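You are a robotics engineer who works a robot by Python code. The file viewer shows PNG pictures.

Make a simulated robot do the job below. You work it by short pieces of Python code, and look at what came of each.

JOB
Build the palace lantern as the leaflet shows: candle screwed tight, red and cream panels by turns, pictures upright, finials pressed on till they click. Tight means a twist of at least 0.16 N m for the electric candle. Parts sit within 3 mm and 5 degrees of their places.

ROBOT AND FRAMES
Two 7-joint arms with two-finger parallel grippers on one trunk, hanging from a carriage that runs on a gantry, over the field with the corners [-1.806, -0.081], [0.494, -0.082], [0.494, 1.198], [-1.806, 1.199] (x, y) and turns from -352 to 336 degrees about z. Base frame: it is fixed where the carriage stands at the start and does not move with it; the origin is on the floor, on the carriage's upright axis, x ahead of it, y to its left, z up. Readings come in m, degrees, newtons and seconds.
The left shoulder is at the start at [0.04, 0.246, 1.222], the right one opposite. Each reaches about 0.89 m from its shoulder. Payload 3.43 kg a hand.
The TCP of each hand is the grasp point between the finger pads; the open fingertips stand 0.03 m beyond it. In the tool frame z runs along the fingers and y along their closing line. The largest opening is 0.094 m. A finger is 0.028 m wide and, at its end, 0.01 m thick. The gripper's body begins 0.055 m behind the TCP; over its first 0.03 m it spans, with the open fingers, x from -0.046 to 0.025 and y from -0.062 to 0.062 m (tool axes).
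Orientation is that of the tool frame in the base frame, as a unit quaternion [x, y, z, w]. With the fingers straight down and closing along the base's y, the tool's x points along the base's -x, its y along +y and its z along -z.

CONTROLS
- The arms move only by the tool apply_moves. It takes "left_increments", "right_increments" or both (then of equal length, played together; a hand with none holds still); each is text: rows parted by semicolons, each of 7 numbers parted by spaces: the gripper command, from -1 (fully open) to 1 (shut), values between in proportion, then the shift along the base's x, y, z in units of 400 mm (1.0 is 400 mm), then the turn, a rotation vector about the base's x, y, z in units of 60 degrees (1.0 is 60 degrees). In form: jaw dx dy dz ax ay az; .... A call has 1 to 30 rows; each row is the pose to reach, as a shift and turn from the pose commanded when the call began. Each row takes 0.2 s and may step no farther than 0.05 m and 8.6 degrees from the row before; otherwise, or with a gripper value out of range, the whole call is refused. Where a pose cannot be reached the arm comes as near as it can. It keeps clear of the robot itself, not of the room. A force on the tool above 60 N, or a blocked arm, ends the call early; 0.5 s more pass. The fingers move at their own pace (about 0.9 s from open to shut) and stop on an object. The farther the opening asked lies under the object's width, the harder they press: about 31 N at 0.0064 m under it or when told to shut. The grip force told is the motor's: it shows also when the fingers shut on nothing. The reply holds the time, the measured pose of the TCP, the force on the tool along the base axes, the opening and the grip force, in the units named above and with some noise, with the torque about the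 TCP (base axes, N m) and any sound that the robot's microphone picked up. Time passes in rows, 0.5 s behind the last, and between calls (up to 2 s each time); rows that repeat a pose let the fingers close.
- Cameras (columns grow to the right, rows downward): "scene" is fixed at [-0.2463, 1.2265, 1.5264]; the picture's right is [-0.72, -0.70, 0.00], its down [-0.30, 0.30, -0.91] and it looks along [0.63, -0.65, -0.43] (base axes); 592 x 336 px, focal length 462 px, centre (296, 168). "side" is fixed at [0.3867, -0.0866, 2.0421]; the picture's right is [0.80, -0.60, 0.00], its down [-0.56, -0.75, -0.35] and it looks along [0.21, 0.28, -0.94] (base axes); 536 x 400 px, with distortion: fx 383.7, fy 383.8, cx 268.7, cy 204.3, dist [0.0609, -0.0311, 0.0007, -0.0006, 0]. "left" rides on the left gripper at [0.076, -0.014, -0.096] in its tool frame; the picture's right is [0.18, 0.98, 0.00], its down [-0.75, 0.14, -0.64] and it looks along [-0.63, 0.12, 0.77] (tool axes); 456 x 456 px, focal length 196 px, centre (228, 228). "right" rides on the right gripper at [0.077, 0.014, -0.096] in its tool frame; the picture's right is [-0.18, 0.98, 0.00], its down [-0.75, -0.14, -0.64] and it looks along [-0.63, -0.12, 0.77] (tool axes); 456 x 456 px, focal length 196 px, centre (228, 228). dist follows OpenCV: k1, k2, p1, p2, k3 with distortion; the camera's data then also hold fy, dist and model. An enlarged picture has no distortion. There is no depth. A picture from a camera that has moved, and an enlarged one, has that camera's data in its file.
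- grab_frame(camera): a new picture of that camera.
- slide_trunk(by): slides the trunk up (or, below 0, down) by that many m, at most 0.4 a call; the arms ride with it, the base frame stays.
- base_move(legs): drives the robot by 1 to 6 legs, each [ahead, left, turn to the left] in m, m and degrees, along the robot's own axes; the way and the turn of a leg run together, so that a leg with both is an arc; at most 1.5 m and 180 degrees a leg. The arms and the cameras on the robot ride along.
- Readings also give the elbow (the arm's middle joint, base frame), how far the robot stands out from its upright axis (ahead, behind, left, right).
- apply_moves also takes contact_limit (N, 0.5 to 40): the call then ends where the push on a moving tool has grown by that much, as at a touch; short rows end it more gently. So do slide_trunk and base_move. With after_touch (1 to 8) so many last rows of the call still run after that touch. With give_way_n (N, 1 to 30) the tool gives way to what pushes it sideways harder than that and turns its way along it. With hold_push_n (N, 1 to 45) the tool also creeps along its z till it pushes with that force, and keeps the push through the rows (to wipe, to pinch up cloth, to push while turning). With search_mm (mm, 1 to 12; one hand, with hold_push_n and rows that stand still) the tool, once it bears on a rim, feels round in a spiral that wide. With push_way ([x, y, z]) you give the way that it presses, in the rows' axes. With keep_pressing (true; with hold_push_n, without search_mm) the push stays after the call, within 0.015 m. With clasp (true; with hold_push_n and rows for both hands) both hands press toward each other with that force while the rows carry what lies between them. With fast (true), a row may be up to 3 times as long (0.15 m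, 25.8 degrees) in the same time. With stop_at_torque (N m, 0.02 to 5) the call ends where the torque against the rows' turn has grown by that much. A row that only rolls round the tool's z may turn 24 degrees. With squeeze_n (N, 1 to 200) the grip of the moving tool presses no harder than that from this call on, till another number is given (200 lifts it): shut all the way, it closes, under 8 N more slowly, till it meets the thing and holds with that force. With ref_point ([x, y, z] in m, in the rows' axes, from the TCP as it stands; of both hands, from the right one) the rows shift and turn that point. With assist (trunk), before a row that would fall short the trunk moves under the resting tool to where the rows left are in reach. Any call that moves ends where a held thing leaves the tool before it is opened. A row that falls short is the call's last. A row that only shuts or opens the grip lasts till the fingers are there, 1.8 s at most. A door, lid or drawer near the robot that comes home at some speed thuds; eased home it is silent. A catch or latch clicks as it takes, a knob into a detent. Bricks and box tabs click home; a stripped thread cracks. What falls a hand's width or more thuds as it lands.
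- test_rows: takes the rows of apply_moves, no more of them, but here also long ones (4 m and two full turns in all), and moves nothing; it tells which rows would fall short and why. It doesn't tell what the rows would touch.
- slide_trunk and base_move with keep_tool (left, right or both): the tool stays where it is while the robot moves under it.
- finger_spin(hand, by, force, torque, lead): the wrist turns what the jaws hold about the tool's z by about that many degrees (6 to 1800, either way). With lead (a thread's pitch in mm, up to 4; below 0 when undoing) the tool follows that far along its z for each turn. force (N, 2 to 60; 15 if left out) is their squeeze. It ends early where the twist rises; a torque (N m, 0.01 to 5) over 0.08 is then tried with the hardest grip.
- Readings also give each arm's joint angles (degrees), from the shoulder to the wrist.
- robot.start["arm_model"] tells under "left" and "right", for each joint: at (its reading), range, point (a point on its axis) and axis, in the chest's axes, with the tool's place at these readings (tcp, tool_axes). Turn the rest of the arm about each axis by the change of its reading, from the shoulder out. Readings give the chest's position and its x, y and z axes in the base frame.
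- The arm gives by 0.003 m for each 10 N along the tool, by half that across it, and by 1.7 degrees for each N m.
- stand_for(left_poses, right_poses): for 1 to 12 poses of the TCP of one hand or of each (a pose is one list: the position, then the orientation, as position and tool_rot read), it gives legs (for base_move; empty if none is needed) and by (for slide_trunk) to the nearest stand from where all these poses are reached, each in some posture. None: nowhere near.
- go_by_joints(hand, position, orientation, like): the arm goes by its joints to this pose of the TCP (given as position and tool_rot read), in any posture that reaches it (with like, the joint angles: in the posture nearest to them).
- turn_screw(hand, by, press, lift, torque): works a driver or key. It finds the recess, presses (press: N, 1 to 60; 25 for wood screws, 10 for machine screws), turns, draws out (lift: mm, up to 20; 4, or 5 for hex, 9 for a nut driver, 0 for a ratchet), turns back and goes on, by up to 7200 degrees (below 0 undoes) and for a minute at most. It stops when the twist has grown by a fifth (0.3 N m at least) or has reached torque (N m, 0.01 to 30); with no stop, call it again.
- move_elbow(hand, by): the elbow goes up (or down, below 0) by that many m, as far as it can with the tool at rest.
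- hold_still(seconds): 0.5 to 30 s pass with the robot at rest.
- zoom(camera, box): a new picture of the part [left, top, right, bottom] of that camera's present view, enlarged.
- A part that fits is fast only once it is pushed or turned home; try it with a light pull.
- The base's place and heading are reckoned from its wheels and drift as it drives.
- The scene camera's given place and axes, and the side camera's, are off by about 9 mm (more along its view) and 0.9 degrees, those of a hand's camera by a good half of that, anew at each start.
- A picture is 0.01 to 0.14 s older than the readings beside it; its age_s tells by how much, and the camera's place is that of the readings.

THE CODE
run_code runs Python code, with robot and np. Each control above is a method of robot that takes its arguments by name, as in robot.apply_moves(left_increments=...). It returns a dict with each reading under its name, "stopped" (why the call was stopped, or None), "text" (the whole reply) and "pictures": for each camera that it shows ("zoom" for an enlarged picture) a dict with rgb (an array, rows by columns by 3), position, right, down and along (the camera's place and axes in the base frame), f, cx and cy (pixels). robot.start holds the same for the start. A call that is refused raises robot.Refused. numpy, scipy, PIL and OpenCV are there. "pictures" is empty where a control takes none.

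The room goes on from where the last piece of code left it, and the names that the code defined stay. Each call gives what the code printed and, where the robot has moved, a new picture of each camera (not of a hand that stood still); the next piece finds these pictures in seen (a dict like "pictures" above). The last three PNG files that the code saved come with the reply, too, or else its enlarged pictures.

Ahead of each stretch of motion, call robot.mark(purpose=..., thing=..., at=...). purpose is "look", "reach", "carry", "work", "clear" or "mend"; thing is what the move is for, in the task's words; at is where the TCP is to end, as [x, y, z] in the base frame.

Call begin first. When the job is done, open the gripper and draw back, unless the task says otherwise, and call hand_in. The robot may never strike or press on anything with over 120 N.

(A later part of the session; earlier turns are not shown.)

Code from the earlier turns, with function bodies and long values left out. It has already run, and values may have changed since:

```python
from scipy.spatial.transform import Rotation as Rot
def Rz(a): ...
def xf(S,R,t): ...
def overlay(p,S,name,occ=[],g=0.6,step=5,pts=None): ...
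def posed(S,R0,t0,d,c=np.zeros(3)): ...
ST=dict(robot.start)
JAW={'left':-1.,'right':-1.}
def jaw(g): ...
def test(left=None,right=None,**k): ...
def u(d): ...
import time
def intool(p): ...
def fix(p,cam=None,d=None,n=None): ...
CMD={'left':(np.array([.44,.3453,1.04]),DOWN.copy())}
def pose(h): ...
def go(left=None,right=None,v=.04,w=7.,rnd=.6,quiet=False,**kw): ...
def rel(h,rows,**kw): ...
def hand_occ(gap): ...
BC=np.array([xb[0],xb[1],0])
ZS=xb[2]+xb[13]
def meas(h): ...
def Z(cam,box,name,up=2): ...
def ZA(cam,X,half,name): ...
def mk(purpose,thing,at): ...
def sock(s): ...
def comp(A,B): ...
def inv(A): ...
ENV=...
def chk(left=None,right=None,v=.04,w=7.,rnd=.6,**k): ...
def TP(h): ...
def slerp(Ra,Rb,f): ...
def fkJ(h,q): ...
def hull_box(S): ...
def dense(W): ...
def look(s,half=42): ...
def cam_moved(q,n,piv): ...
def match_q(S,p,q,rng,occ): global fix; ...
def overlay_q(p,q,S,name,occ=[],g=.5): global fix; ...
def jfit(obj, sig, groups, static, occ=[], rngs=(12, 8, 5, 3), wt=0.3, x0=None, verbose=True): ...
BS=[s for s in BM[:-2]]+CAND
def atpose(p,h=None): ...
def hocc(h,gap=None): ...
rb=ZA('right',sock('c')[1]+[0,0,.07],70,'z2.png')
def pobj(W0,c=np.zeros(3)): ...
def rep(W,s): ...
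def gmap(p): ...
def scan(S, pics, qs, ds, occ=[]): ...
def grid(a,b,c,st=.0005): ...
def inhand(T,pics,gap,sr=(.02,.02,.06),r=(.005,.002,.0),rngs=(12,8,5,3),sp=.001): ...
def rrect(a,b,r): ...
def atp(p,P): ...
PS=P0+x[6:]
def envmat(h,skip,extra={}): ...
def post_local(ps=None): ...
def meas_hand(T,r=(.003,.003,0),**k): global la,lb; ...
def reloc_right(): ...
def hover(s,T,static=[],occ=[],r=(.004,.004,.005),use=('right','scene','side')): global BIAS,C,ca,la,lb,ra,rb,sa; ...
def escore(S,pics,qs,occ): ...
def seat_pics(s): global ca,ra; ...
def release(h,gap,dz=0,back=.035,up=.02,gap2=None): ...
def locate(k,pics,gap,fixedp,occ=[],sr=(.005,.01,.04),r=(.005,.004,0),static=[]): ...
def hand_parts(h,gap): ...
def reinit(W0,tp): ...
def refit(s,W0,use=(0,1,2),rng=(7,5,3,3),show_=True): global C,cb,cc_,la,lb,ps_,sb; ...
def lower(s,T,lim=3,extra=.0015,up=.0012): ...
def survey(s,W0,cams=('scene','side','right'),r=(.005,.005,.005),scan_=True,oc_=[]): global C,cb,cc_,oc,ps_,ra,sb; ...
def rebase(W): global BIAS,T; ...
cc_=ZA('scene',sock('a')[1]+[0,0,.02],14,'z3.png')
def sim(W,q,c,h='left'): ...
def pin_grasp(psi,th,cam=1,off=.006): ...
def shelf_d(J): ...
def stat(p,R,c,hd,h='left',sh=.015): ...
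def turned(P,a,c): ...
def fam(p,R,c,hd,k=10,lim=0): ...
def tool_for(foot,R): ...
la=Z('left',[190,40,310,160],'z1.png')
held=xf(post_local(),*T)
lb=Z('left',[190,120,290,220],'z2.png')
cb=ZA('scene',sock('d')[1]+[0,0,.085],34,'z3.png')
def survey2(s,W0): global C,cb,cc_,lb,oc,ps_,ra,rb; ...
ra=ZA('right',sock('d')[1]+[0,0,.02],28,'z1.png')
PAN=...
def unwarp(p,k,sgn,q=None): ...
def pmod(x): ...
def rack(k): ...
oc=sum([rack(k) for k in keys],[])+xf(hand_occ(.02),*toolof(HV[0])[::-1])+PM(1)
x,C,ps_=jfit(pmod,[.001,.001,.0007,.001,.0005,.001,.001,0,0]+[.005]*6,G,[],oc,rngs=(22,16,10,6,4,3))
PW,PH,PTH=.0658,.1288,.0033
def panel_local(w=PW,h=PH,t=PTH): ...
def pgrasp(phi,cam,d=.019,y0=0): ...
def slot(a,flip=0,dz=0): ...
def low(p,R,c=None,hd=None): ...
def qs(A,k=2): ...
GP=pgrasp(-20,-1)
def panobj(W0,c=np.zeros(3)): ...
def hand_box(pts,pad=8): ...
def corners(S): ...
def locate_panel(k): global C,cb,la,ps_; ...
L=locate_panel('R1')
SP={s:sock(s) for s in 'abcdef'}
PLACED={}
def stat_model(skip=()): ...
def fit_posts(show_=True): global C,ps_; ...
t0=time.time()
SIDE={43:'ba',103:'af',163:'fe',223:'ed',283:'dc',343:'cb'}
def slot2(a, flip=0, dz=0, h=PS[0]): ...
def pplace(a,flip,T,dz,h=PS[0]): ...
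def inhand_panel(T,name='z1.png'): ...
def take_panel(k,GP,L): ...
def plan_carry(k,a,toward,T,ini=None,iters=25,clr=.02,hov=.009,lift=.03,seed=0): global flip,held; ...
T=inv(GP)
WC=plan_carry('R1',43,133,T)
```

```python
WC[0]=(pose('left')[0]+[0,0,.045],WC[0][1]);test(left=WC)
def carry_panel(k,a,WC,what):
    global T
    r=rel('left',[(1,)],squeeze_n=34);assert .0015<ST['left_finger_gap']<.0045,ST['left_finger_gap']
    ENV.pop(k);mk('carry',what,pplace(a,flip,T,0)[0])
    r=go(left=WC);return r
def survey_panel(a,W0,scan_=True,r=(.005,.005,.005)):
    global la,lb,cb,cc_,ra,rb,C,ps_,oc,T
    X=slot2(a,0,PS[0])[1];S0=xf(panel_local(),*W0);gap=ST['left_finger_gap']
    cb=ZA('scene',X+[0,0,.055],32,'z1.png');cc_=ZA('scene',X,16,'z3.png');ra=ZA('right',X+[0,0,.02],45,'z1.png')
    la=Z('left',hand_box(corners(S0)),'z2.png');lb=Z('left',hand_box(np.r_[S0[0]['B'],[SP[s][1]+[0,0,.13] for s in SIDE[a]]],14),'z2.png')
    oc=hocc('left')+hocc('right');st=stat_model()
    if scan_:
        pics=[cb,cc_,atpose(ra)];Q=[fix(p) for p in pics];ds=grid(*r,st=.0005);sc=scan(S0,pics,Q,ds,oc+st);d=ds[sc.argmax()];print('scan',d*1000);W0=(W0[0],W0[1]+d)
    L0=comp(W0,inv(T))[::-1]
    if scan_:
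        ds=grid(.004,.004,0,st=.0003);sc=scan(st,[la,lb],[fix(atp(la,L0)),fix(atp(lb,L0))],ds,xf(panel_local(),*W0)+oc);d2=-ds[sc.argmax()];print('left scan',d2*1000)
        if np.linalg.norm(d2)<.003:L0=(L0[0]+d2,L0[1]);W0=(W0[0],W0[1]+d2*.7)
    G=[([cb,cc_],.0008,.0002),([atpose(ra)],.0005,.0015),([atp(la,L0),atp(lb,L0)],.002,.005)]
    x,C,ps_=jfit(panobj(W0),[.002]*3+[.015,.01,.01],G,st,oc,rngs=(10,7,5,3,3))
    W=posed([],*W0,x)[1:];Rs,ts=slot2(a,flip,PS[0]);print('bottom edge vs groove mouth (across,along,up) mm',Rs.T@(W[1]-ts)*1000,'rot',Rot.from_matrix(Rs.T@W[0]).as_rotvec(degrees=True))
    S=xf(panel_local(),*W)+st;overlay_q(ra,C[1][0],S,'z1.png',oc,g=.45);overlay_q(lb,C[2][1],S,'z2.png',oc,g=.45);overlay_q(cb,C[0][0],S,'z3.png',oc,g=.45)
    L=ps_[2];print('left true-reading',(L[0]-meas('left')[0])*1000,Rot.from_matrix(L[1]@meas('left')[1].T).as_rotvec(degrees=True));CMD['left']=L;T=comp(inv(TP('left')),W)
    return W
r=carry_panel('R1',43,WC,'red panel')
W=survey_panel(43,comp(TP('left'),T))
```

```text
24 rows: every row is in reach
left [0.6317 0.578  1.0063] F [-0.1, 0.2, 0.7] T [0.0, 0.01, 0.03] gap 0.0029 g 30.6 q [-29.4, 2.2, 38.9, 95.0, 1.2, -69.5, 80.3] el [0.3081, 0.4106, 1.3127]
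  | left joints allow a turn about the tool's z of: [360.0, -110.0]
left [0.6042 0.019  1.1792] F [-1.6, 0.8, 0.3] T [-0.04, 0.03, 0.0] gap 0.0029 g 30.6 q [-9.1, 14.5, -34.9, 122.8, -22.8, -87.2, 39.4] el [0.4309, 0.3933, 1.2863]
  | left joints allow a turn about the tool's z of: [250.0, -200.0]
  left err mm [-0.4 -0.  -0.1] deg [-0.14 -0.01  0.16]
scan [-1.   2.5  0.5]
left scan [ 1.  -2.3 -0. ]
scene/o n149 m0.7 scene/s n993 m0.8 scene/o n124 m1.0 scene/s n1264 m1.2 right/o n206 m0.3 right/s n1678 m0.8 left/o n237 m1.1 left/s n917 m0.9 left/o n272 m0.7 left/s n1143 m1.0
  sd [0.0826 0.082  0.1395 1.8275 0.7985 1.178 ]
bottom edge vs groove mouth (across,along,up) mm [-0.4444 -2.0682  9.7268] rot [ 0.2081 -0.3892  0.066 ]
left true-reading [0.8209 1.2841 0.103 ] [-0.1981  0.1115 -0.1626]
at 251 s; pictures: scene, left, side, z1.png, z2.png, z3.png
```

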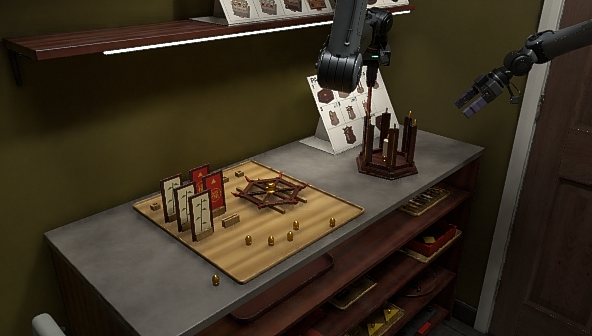

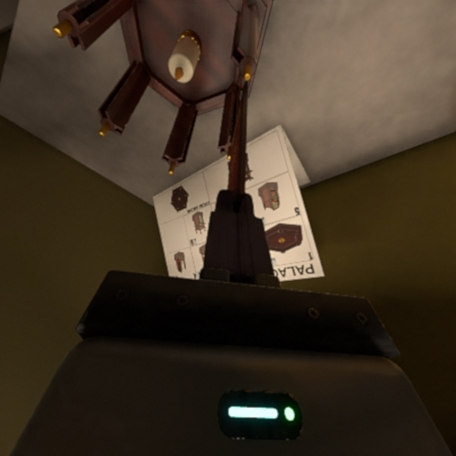

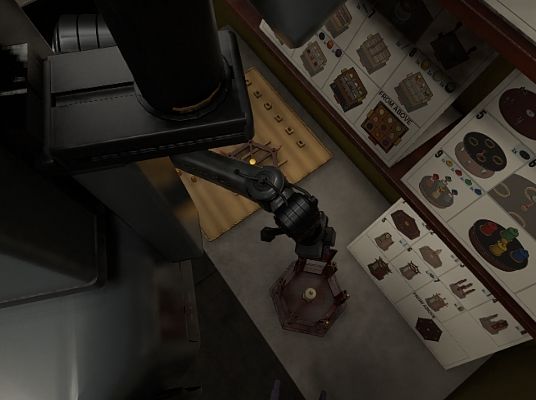

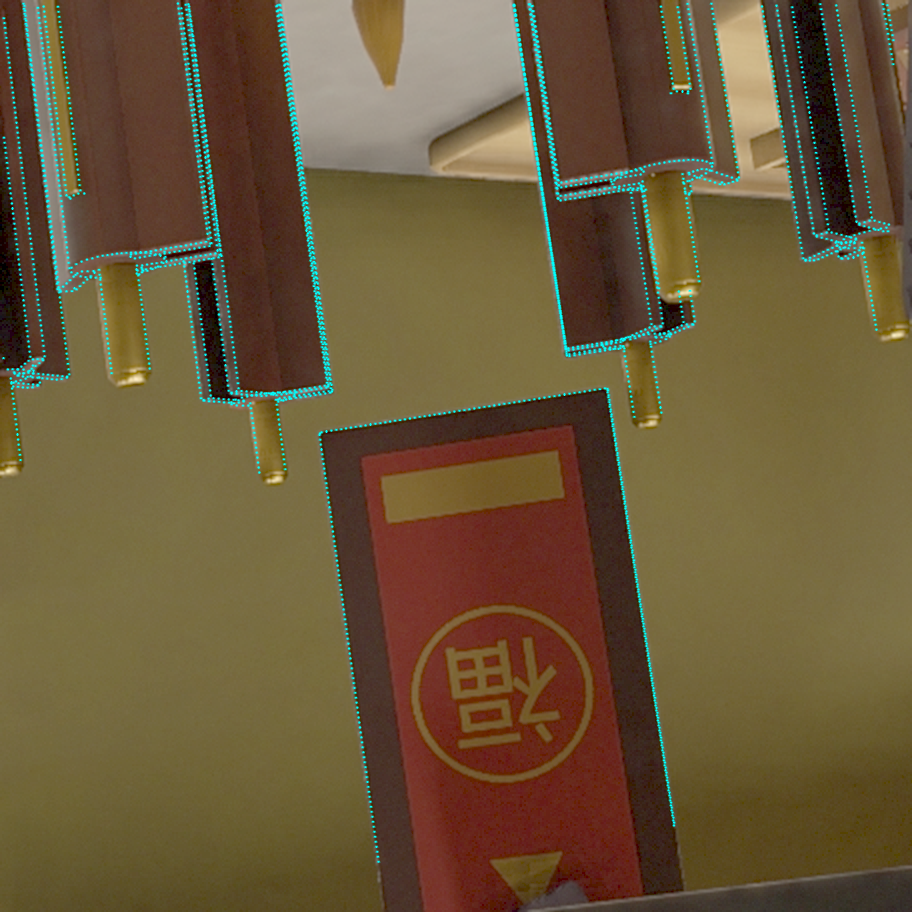

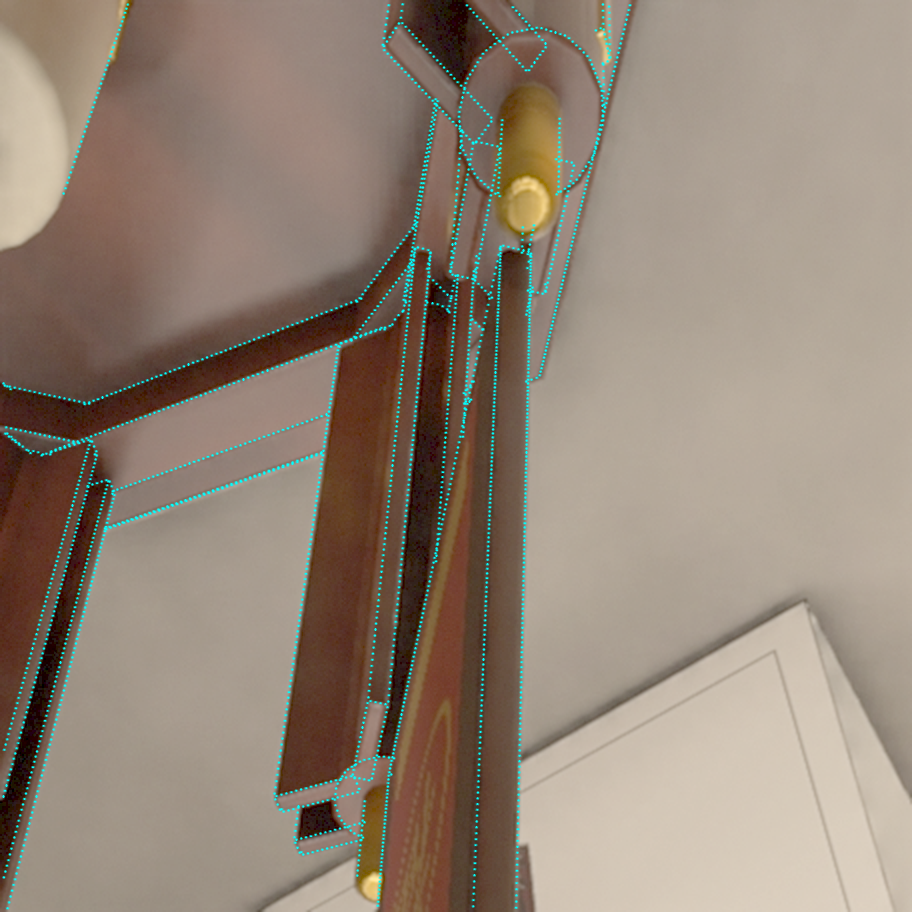

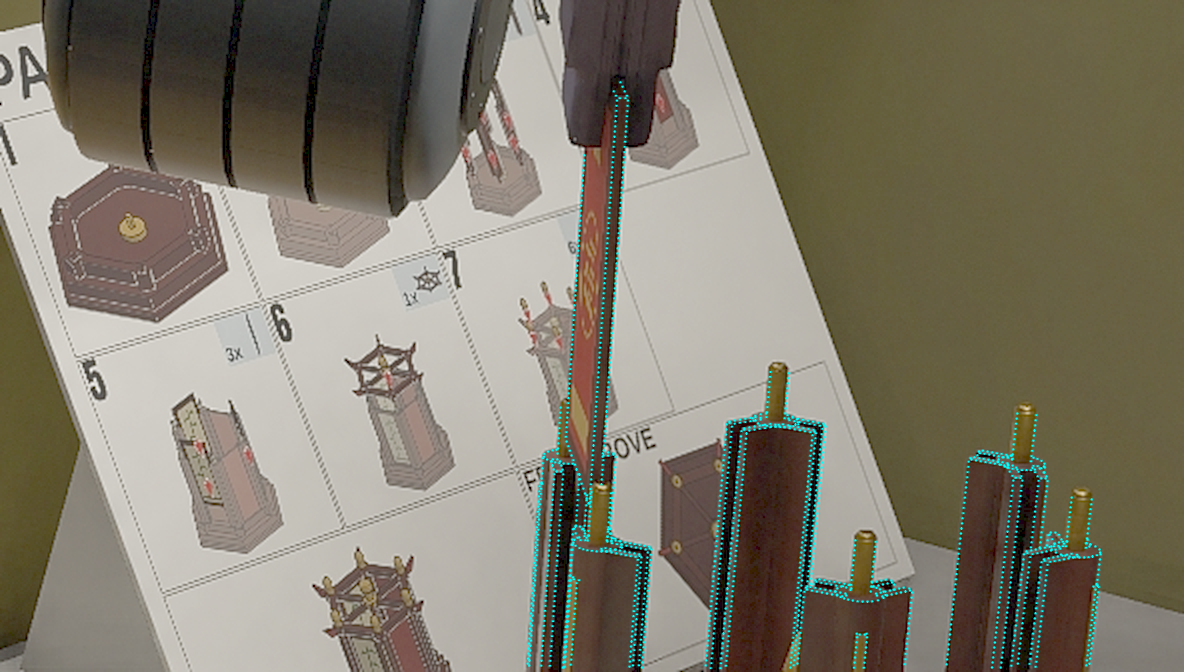

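```python
def slide_in(a,zs,lim=3,v=.02):
    WW=[pplace(a,flip,T,z,h=max(0.03,min(PS[0],z+.06))) for z in zs];p0,R0=pose('left');rows_=[];prev=p0
    for p,R in WW:
        n=max(1,int(np.ceil(np.linalg.norm(p-prev)/v)));w=Rot.from_matrix(R@R0.T).as_rotvec(degrees=True)
        rows_+=[(None,prev+(p-prev)*(i+1)/n-p0,w) for i in range(n)];prev=p
    m0=meas('left')[0];r=rel('left',rows_,contact_limit=lim);print('moved',(meas('left')[0]-m0)*1000,'asked',(prev-p0)*1000)
    if r['stopped']:CMD['left']=(np.r_[prev[:2],p0[2]+meas('left')[0][2]-m0[2]],WW[-1][1])
    return r
r=slide_in(43,[PS[0]+.005,PS[0]+.003,PS[0]-.008,PS[0]-.065])
W=survey_panel(43,comp(TP('left'),T),r=(.003,.003,.003))
```

```text
left [0.6057 0.015  1.1038] F [0.1, 0.7, -0.4] T [-0.02, 0.01, 0.02] gap 0.0029 g 31.6 q [-1.4, 22.4, -47.1, 111.1, -16.4, -75.5, 46.6] el [0.4829, 0.414, 1.2977]
  | left joints allow a turn about the tool's z of: [340.0, -170.0]
moved [  1.5  -4.  -75.4] asked [  0.7391  -2.8516 -74.6938]
scan [ 0.  -1.  -1.5]
left scan [-0.2  0.7 -0. ]
scene/o n80 m1.3 scene/s n982 m0.9 scene/o n157 m1.3 scene/s n1248 m1.2 right/o n171 m0.3 right/s n1558 m1.0 left/o n135 m0.9 left/s n1108 m0.9 left/o n161 m0.5 left/s n1077 m1.0
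  sd [0.1961 0.1935 0.1309 2.4067 1.2822 1.7884]
bottom edge vs groove mouth (across,along,up) mm [  0.0249   0.1379 -66.1218] rot [-0.1713  0.2364  0.1333]
left true-reading [ 0.0699  1.8928 -0.7404] [-0.1325  0.0583  0.0261]
at 254 s; pictures: scene, left, side, z1.png, z2.png, z3.png
```

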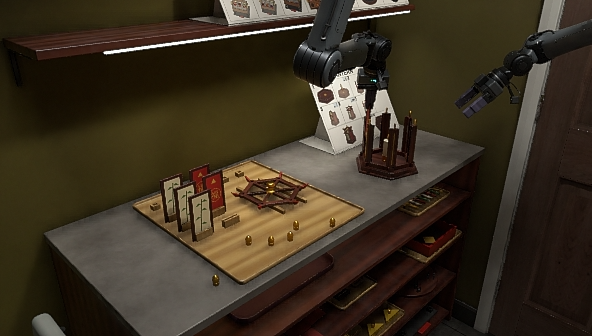

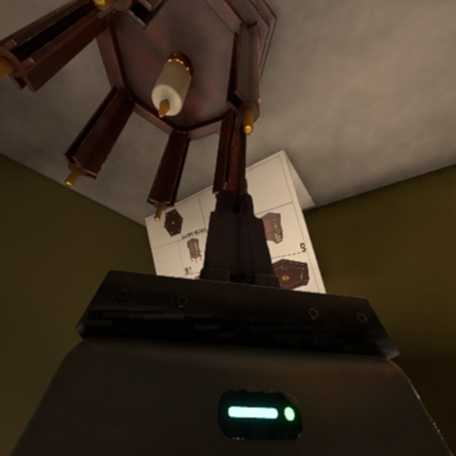

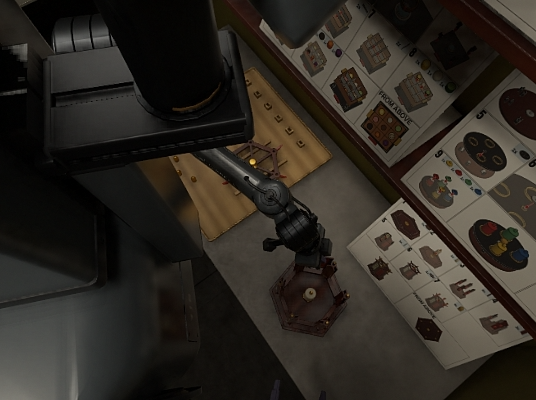

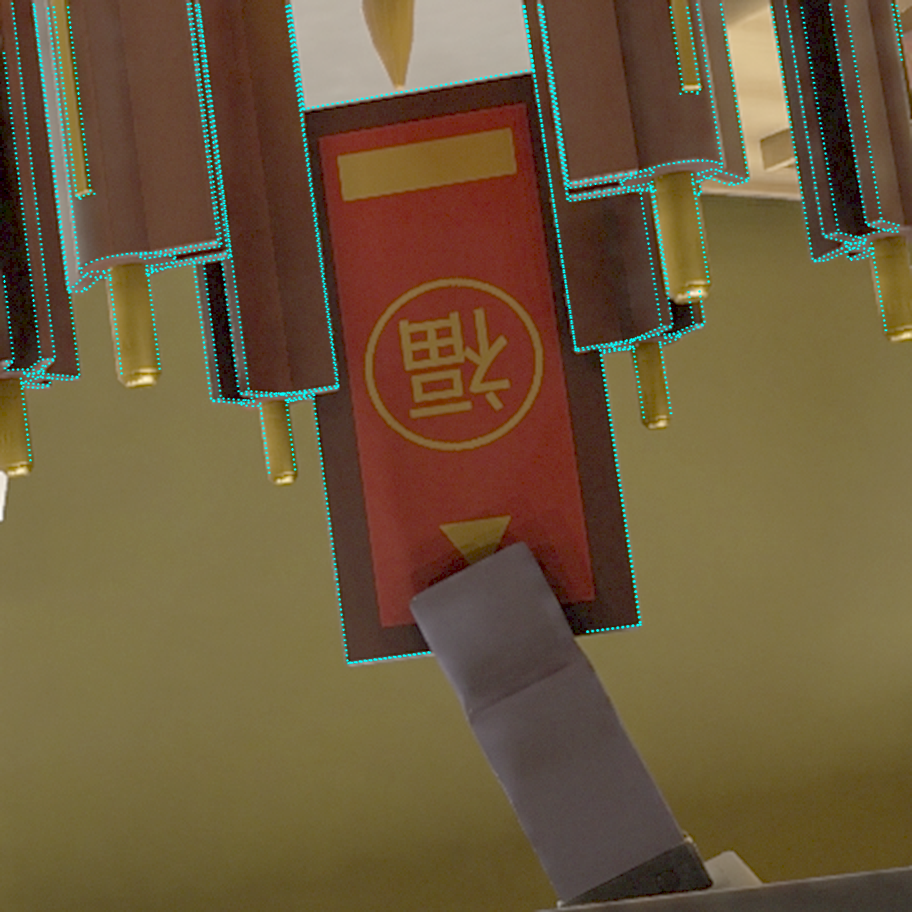

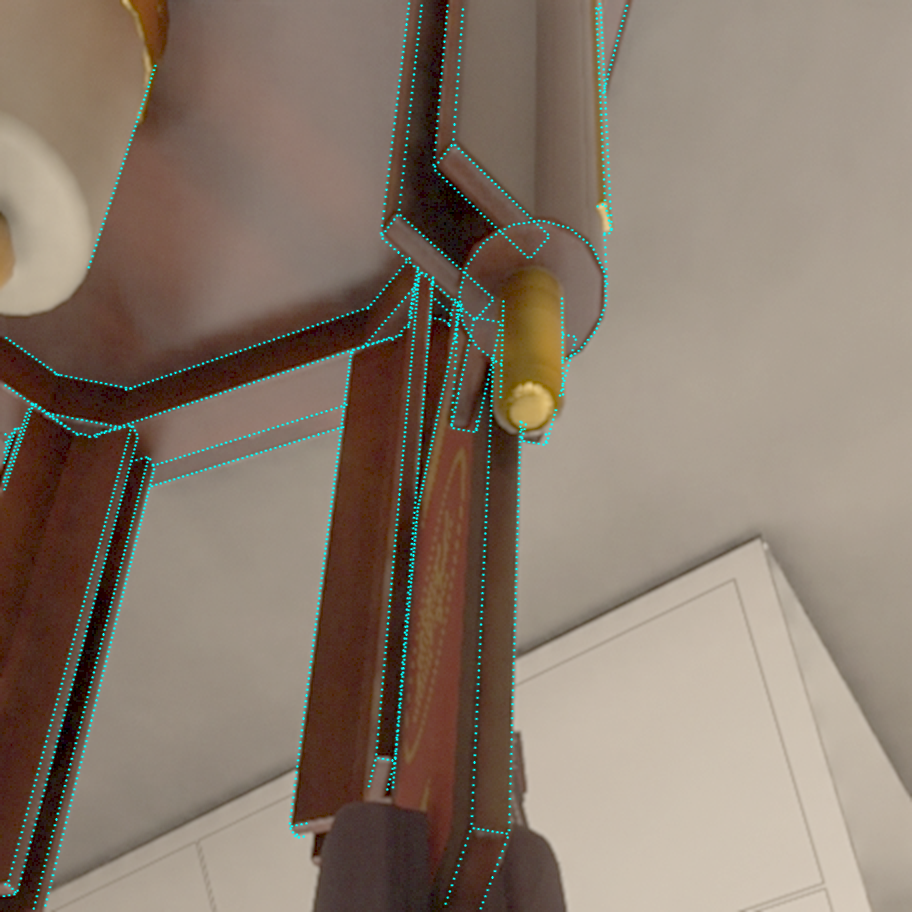

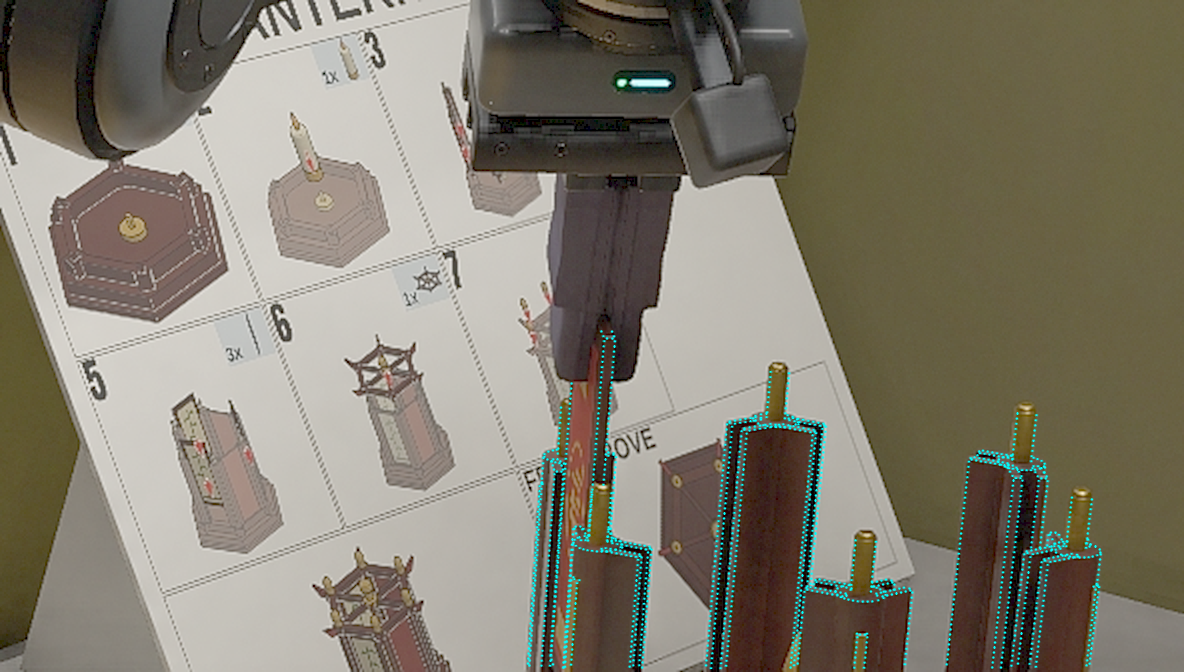

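```python
r=slide_in(43,[.045,.006,-.002])
def seat_panel(a):
    global ra
    S=xf(panel_local(),*slot2(a,flip,0,.065));X=slot2(a,0,.07)[1];st=stat_model();oc=hocc('left')+hocc('right')
    ra=ZA('right',X,62,'z1.png');overlay(atpose(ra),S,'z1.png',st+oc,g=.45)
    cb=ZA('scene',X+[0,0,.01],34,'z2.png');overlay(cb,S,'z2.png',st+oc,g=.45)
seat_panel(43)
```

```text
STOPPED stopped in row 4 (left hand): the force on the tool changed by as much as was asked; the commanded pose now lies on the row's line, as far along as the tool got
left [0.605  0.0158 1.0394] F [-0.4, -0.3, 0.5] T [-0.01, 0.03, -0.01] gap 0.0029 g 30.8 q [3.4, 24.7, -56.1, 100.6, -9.9, -64.8, 48.0] el [0.5074, 0.413, 1.3022]
  | left joints allow a turn about the tool's z of: [330.0, -130.0]
  | stopped in row 4 (left hand): the force on the tool changed by as much as was asked; the commanded pose now lies on the row's line, as far along as the tool got
moved [ -0.7   0.8 -64.4] asked [  0.019    0.6514 -66.5101]
at 258 s; pictures: scene, left, side, z1.png, z2.png
```

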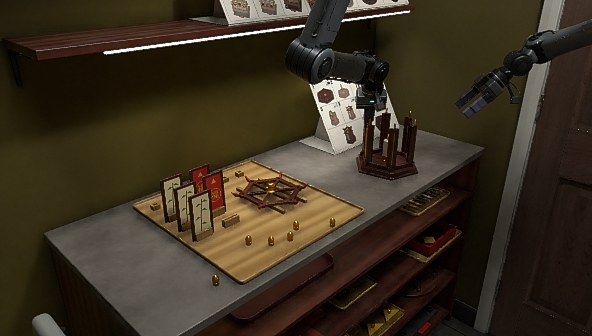

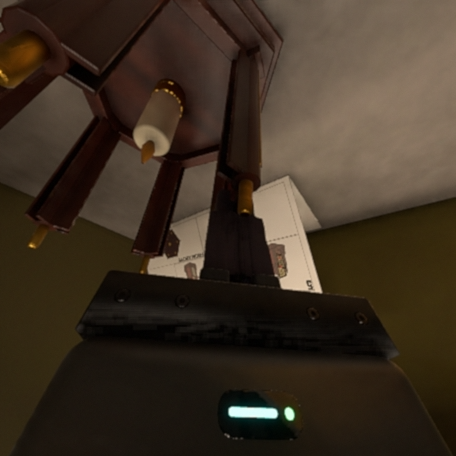

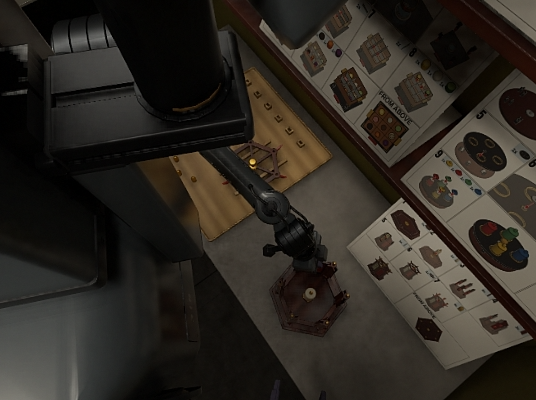

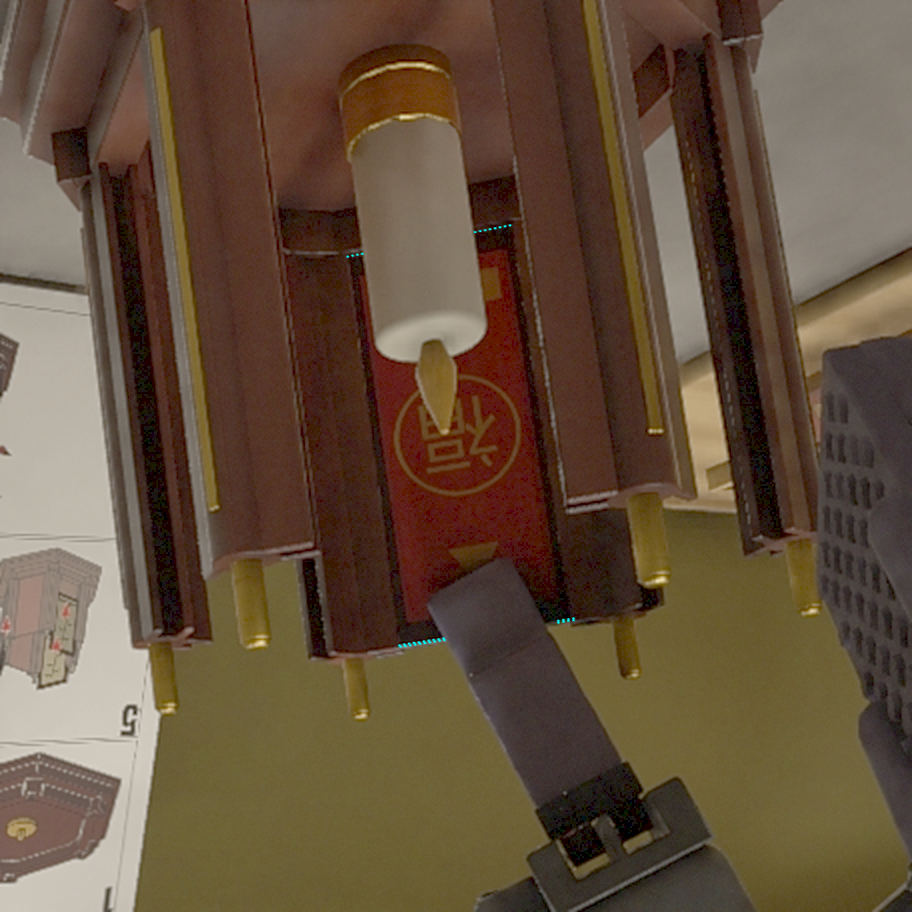

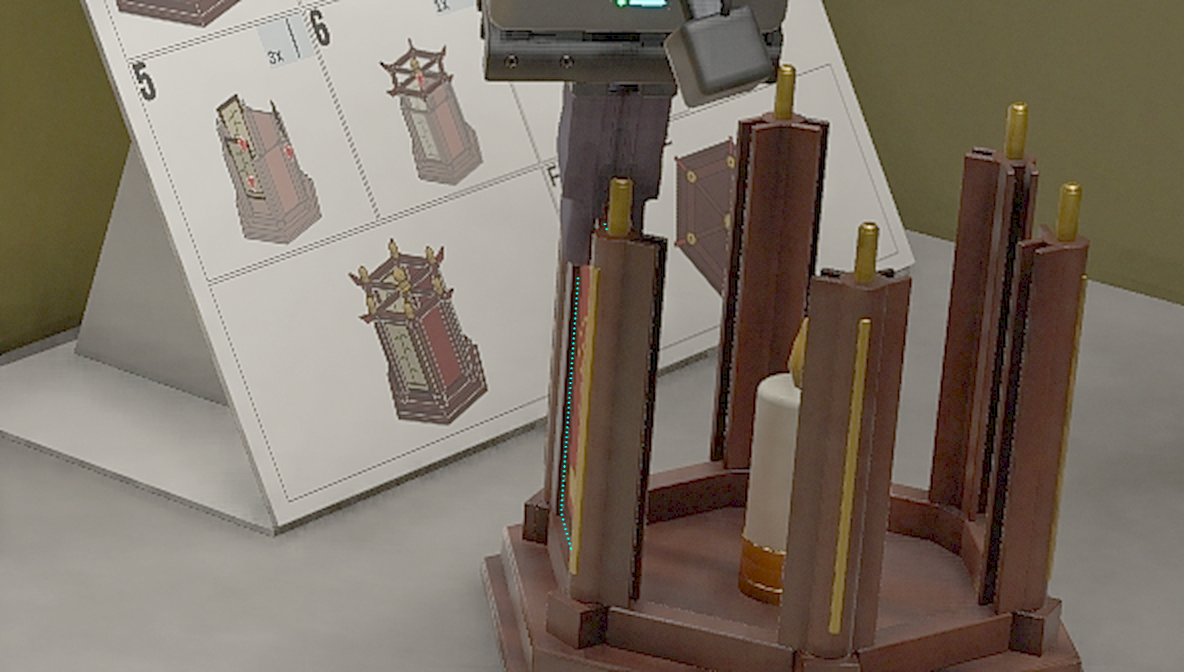

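```python
def done_panel(a):PLACED[a]=slot2(a,0,0,.065);ENV['W%d'%a]=xf(panel_local(),*PLACED[a])
def plan_back(ph,Rpk,gap,up=.05,ini=None,iters=22,clr=.02,final=None,yaw_lo=-90,seed=0,g0=.012,above=0):
    p,R=pose('left');pre=[(p+[0,0,up],R)]
    y0=np.degrees(np.arctan2(R[1,0],R[0,0]));y1=np.degrees(np.arctan2(Rpk[1,0],Rpk[0,0]));dy=(y1-y0-yaw_lo)%360+yaw_lo;print('yaw change',dy)
    def Rm(f):return Rz(np.radians(dy*f))@slerp(R,Rz(np.radians(-dy))@Rpk,f)
    ini=ini or [(np.array([.62,.13,1.11]),Rm(.3)),(np.array([.64,.37,1.08]),Rm(.7))]
    W_=search3('left',pre,([(ph+[0,0,above],Rpk)] if above else[])+[(ph,Rpk)],gap=gap,init=ini,iters=iters,pop=30,sig=(.03,.2),clr=clr,seed=seed)
    W_=[(a[0],a[1],jaw(g0 if i==0 else gap)) for i,a in enumerate(W_)];ex=[final] if final else[]
    j0=JAW['left'];JAW['left']=jaw(g0);A=chk(left=W_+ex,lim=.025,w=8);test(left=W_+ex,w=8);JAW['left']=j0;qs(A)
    for a in W_:print(a[0].round(3),a[1][:,2].round(2),a[1][:,0].round(2))
    return W_
done_panel(43)
GP=pgrasp(-15,-1,y0=.002);Rpk,ppk=comp(PAN['R2'],GP);ph=ppk+[0,0,.036]
WL=plan_back(ph,Rpk,.016,final=(ppk,Rpk))
```

```text
yaw change 136.32454221914406
cost 30.7 rows 21 len 0.64 clear 16 arm 23 margin 18 err 0.004 [-17.   5.  46.  92.   0. -81.  71.]
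left n 22 ik err 0.0000 min margin 18 q end [-16.   6.  44.  85.   1. -76.  72.] el [0.39 0.4  1.29]
   clear: fing-W43 4.3@0, fing-R2 5.8@20, fing-Sa 9.4@0, fing-Sb 12.0@0, wrist-shelf 18.2@15
22 rows: every row is in reach
[[  0  25 -50 108 -15 -71  49]
 [-12  23 -36 118 -19 -78  53]
 [-23  18 -21 125 -18 -83  53]
 [-29  24 -15 126 -12 -82  61]
 [-34  25  -8 123  -7 -80  66]
 [-37  22   1 119  -4 -79  68]
 [-36  13  13 114  -4 -78  68]
 [-31   6  25 109  -4 -79  68]
 [-24   3  36 102  -3 -80  69]
 [-17   4  44  93   0 -81  71]
 [-16   6  44  85   1 -76  72]]
[0.604 0.019 1.089] [ 0.23 -0.25 -0.94] [-0.64  0.69 -0.34]
[0.613 0.129 1.137] [ 0.2  -0.13 -0.97] [-0.92  0.3  -0.23]
[0.662 0.36  1.073] [ 0.19  0.23 -0.95] [-0.85 -0.44 -0.28]
[0.703 0.579 1.041] [-0.04  0.26 -0.97] [-0.01 -0.97 -0.26]
at 258 s; pictures: scene, side
```

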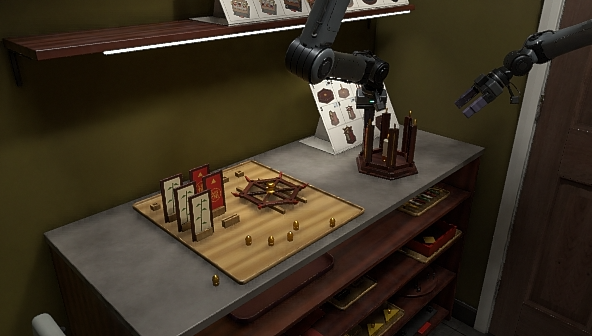

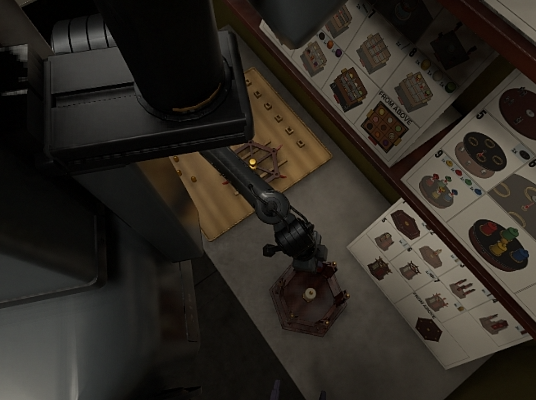

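```python
def leave(what,WL,nxt,at,g0=.012):
    mk('clear',what,WL[0][0]);r=rel('left',[(jaw(g0),)]);assert ST['left_finger_gap']>g0-.003
    mk('reach',nxt,at);return go(left=WL,w=8)
r=leave('red panel',WL,'red panel',ppk)
L=locate_panel('R2')
```

```text
left [0.605  0.0157 1.0393] F [-0.1, -0.2, 0.3] T [0.04, 0.02, 0.01] gap 0.0119 g 0.0 q [3.4, 24.7, -56.1, 100.6, -9.8, -64.8, 48.0] el [0.5075, 0.4115, 1.3048]
  | left joints allow a turn about the tool's z of: [330.0, -130.0]
left [0.7025 0.5737 1.042 ] F [-0.3, 0.9, 0.0] T [0.0, -0.01, 0.01] gap 0.016 g 0.1 q [-16.9, 4.3, 44.8, 93.2, 2.6, -81.4, 69.6] el [0.3778, 0.3957, 1.2929]
  | left joints allow a turn about the tool's z of: [360.0, -250.0]
  left err mm [-1.9 -3.4  1.5] deg [ 0.28 -0.3  -0.13]
scan [ 2. -1. -0.]
left/o n242 m0.7 scene/o n201 m0.7
  sd [0.2773 0.3578 0.1851 0.933  2.3735 2.2239]
panel [-0.0023 -0.2657  0.0425  0.0205  1.5023  5.5258] true-reading [ 3.0864 -2.0737 -1.5168] [-0.2211  0.1756 -0.0156]
at 263 s; pictures: scene, left, side, z1.png, z2.png
```

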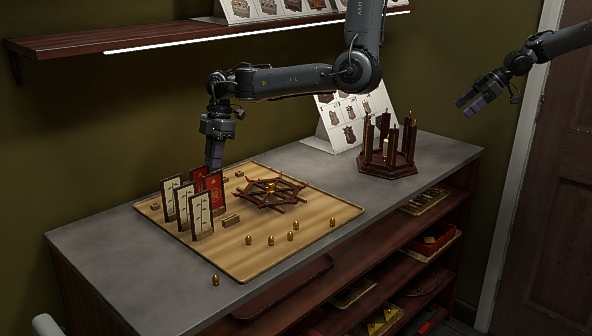

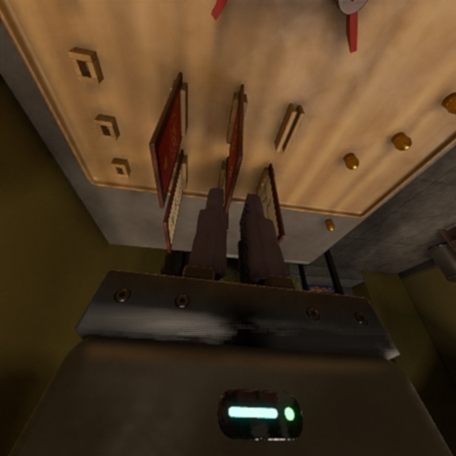

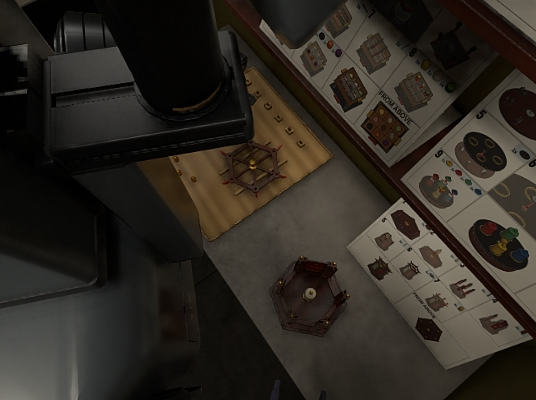

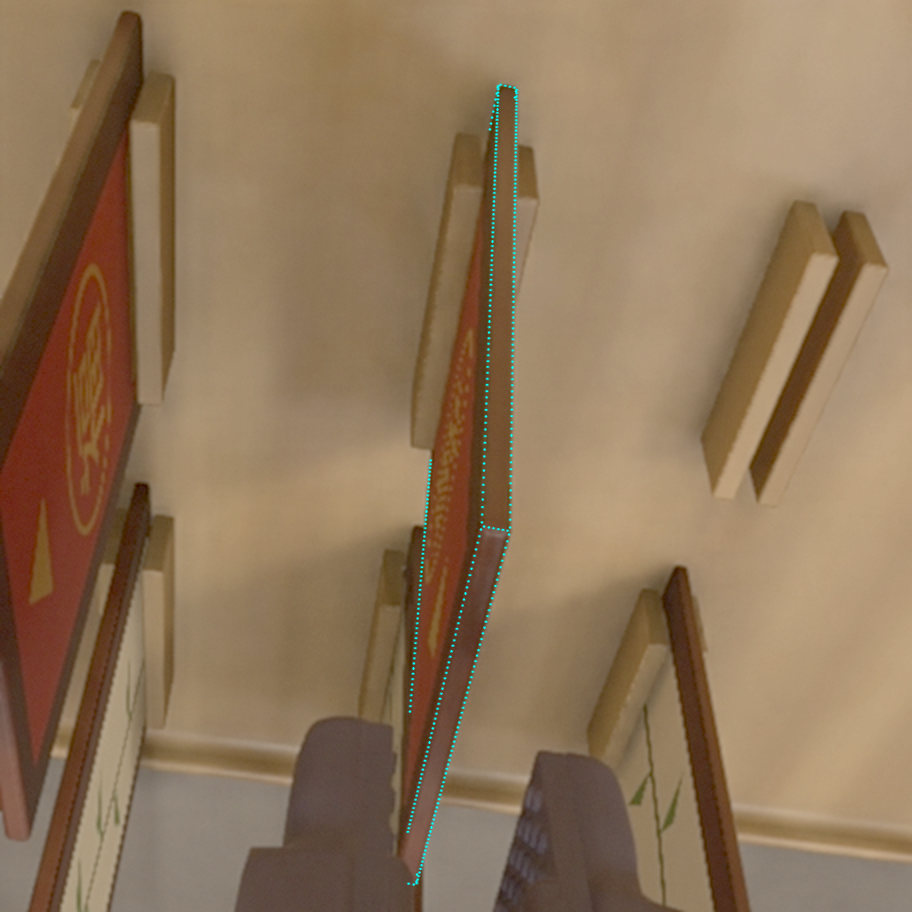

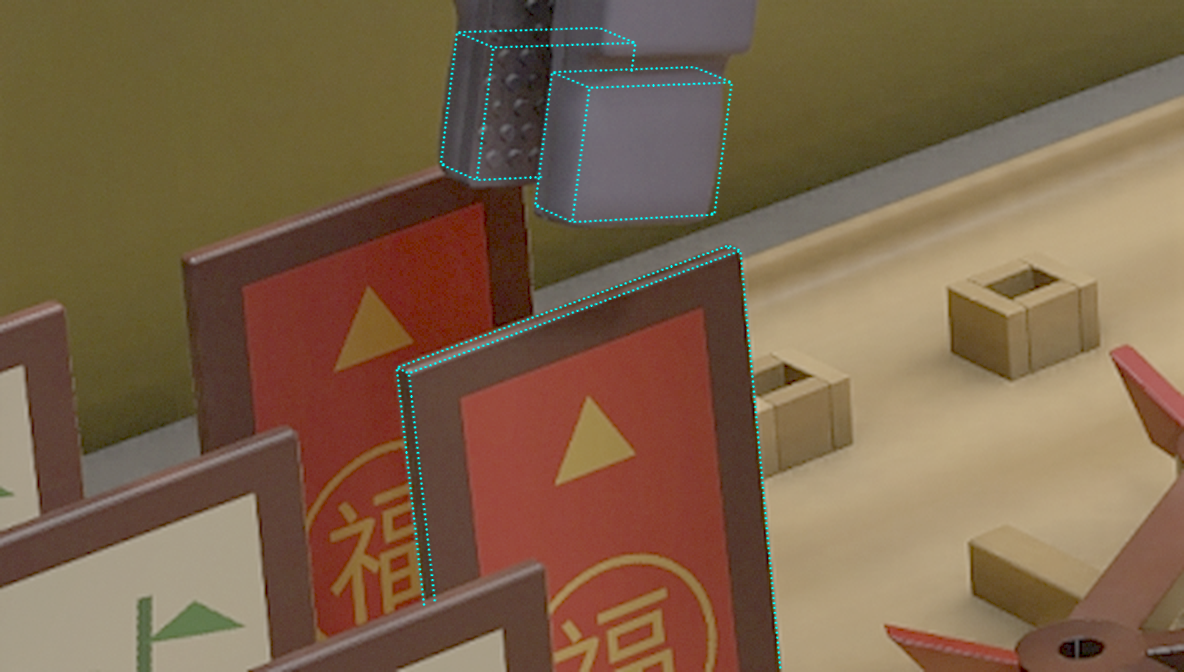

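```python
fit_posts(False)
r=take_panel('R2',GP,L)
def plan_carry(k,a,toward,T,ini=None,iters=25,clr=.02,hov=.009,lift=.045,seed=0,via=(.62,.15,1.18)):
    global flip,held
    p,R=pose('left');held=xf(panel_local(),*T)
    flip=int(np.argmax([pplace(a,f,T,0)[1][:,0]@u(toward) for f in(0,1)]));pe,Re=pplace(a,flip,T,PS[0]+hov)
    pre=[(p+PAN[k][0][:,2]*lift,R)]
    y0=np.degrees(np.arctan2(R[1,0],R[0,0]));dy=(toward-y0+260)%360-260;print('yaw change',dy)
    def Rm(f):return Rz(np.radians(dy*f))@slerp(R,Rz(np.radians(-dy))@Re,f)
    ini=ini or [(np.array([.65,.36,1.10]),Rm(.3)),(np.array(via),Rm(.65))]
    W_=search3('left',pre,[(pe+[0,0,.02],Re),(pe,Re)],held=held,gap=.004,init=ini,iters=iters,pop=30,sig=(.03,.2),clr=clr,skip=(k,'k'+k),seed=seed)
    A=chk(left=W_+[pplace(a,flip,T,0)],held=held,lim=.025,skip=(k,),w=8);test(left=W_+[pplace(a,flip,T,0)],w=8);qs(A)
    for w_ in W_:print(w_[0].round(3),w_[1][:,2].round(2),w_[1][:,0].round(2))
    return W_
T=inhand_panel(inv(GP));T=inv(GP);WC=plan_carry('R2',163,73,T,via=(.57,.17,1.19))
```

```text
a foot [ 0.2  0.1 -0. ] top [-0.   0.5 -0. ] yaw 1.0
b foot [-0.3 -0.1  0. ] top [-0.  0.  0.] yaw 1.7
c foot [-0.2 -0.1  0. ] top [-0.2  0.   0. ] yaw -2.0
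d foot [ 0.1  0.  -0. ] top [-0.  -0.2 -0. ] yaw -0.2
e foot [-0.2  0.1  0.1] top [-0.3  0.2  0.1] yaw -1.2
f foot [-0.3  0.   0.1] top [-0.3  0.3  0.1] yaw 1.2
[-0.0004 -0.      0.0019 -0.      0.      0.    ] [-0.0002 -0.0001 -0.0005  0.      0.     -0.    ]
left [0.7015 0.5806 1.0053] F [-0.2, 0.5, -0.2] T [0.04, 0.03, 0.04] gap 0.0119 g 0.0 q [-15.2, 5.4, 44.4, 85.3, 3.3, -75.7, 69.7] el [0.3876, 0.3997, 1.2918]
  | left joints allow a turn about the tool's z of: [360.0, -250.0]
  left err mm [-3.1  3.7  0.8] deg [ 0.03 -0.2  -0.01]
left/o n250 m1.0
  sd [0.4251 0.1556 0.8287 5.4066 1.3628 2.2098]
top edge middle in tool [-4.3019  1.0704 16.687 ] normal [ 0.0015 -1.      0.0046]
yaw change -196.63911295018227
cost 45.7 rows 32 len 0.73 clear 6 arm 27 margin 12 err 0.005 [-22.  -2. -34. 122. -23. -96. -29.]
left n 35 ik err 0.0001 min margin 13 q end [-15.   6. -38. 100. -19. -73. -24.] el [0.37 0.37 1.29]
   clear: held-kR2 -7.5@0, held-base 0.0@34, held-Se 0.9@34, held-Sf 0.9@34, fing-Sf 6.9@34, fing-Se 11.0@33, held-tray 13.7@0, held-table 17.0@0, held-Sa 20.4@27, wrist-shelf 22.7@2, held-C2 24.5@0
35 rows: left hand would fall short: row 13, 14 (row 13: the arm would meet the robot's body; short by 0.01 m and 2.0 degrees; another posture of the arm reaches the last pose; with assist the robot looks for a place from which the rows are in reach)
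[[ -16    5   44   88    3  -78   70]
 [ -20    7   39   96    3  -83   69]
 [ -27   13   27  100    4  -82   70]
 [ -32   23   14  103    5  -83   72]
 [ -34   34    0  105    5  -84   74]
 [ -31   46  -14  107    5  -86   76]
 [ -22   55  -32  109    2  -88   78]
 [  -8   60  -51  110   -5  -90   80]
 [   3   61  -64  114  -12  -91   78]
 [  -4   58  -54  121  -15  -91   62]
 [ -15   49  -38  127  -16  -92   39]
 [ -21   33  -27  130  -18  -96   12]
 [ -22   16  -23  131  -19 -102  -11]
 [ -22    9  -28  130  -20 -102  -19]
 [ -22    1  -32  127  -22 -100  -26]
 [ -22   -1  -34  120  -23  -93  -28]
 [ -18    4  -36  108  -21  -80  -25]
 [ -15    6  -38  100  -19  -73  -24]]
[0.705 0.578 1.05 ] [-0.04  0.26 -0.96] [-0.01 -0.97 -0.26]
[0.686 0.384 1.075] [ 0.47  0.53 -0.71] [-0.86  0.47 -0.21]
[0.595 0.153 1.174] [ 0.15  0.06 -0.99] [-0.14  0.99  0.04]
[ 0.487 -0.011  1.2  ] [-0.07 -0.25 -0.97] [ 0.28  0.92 -0.26]
[ 0.487 -0.011  1.18 ] [-0.07 -0.25 -0.97] [ 0.28  0.92 -0.26]
at 265 s; pictures: scene, left, side, z2.png, z3.png, z1.png
```

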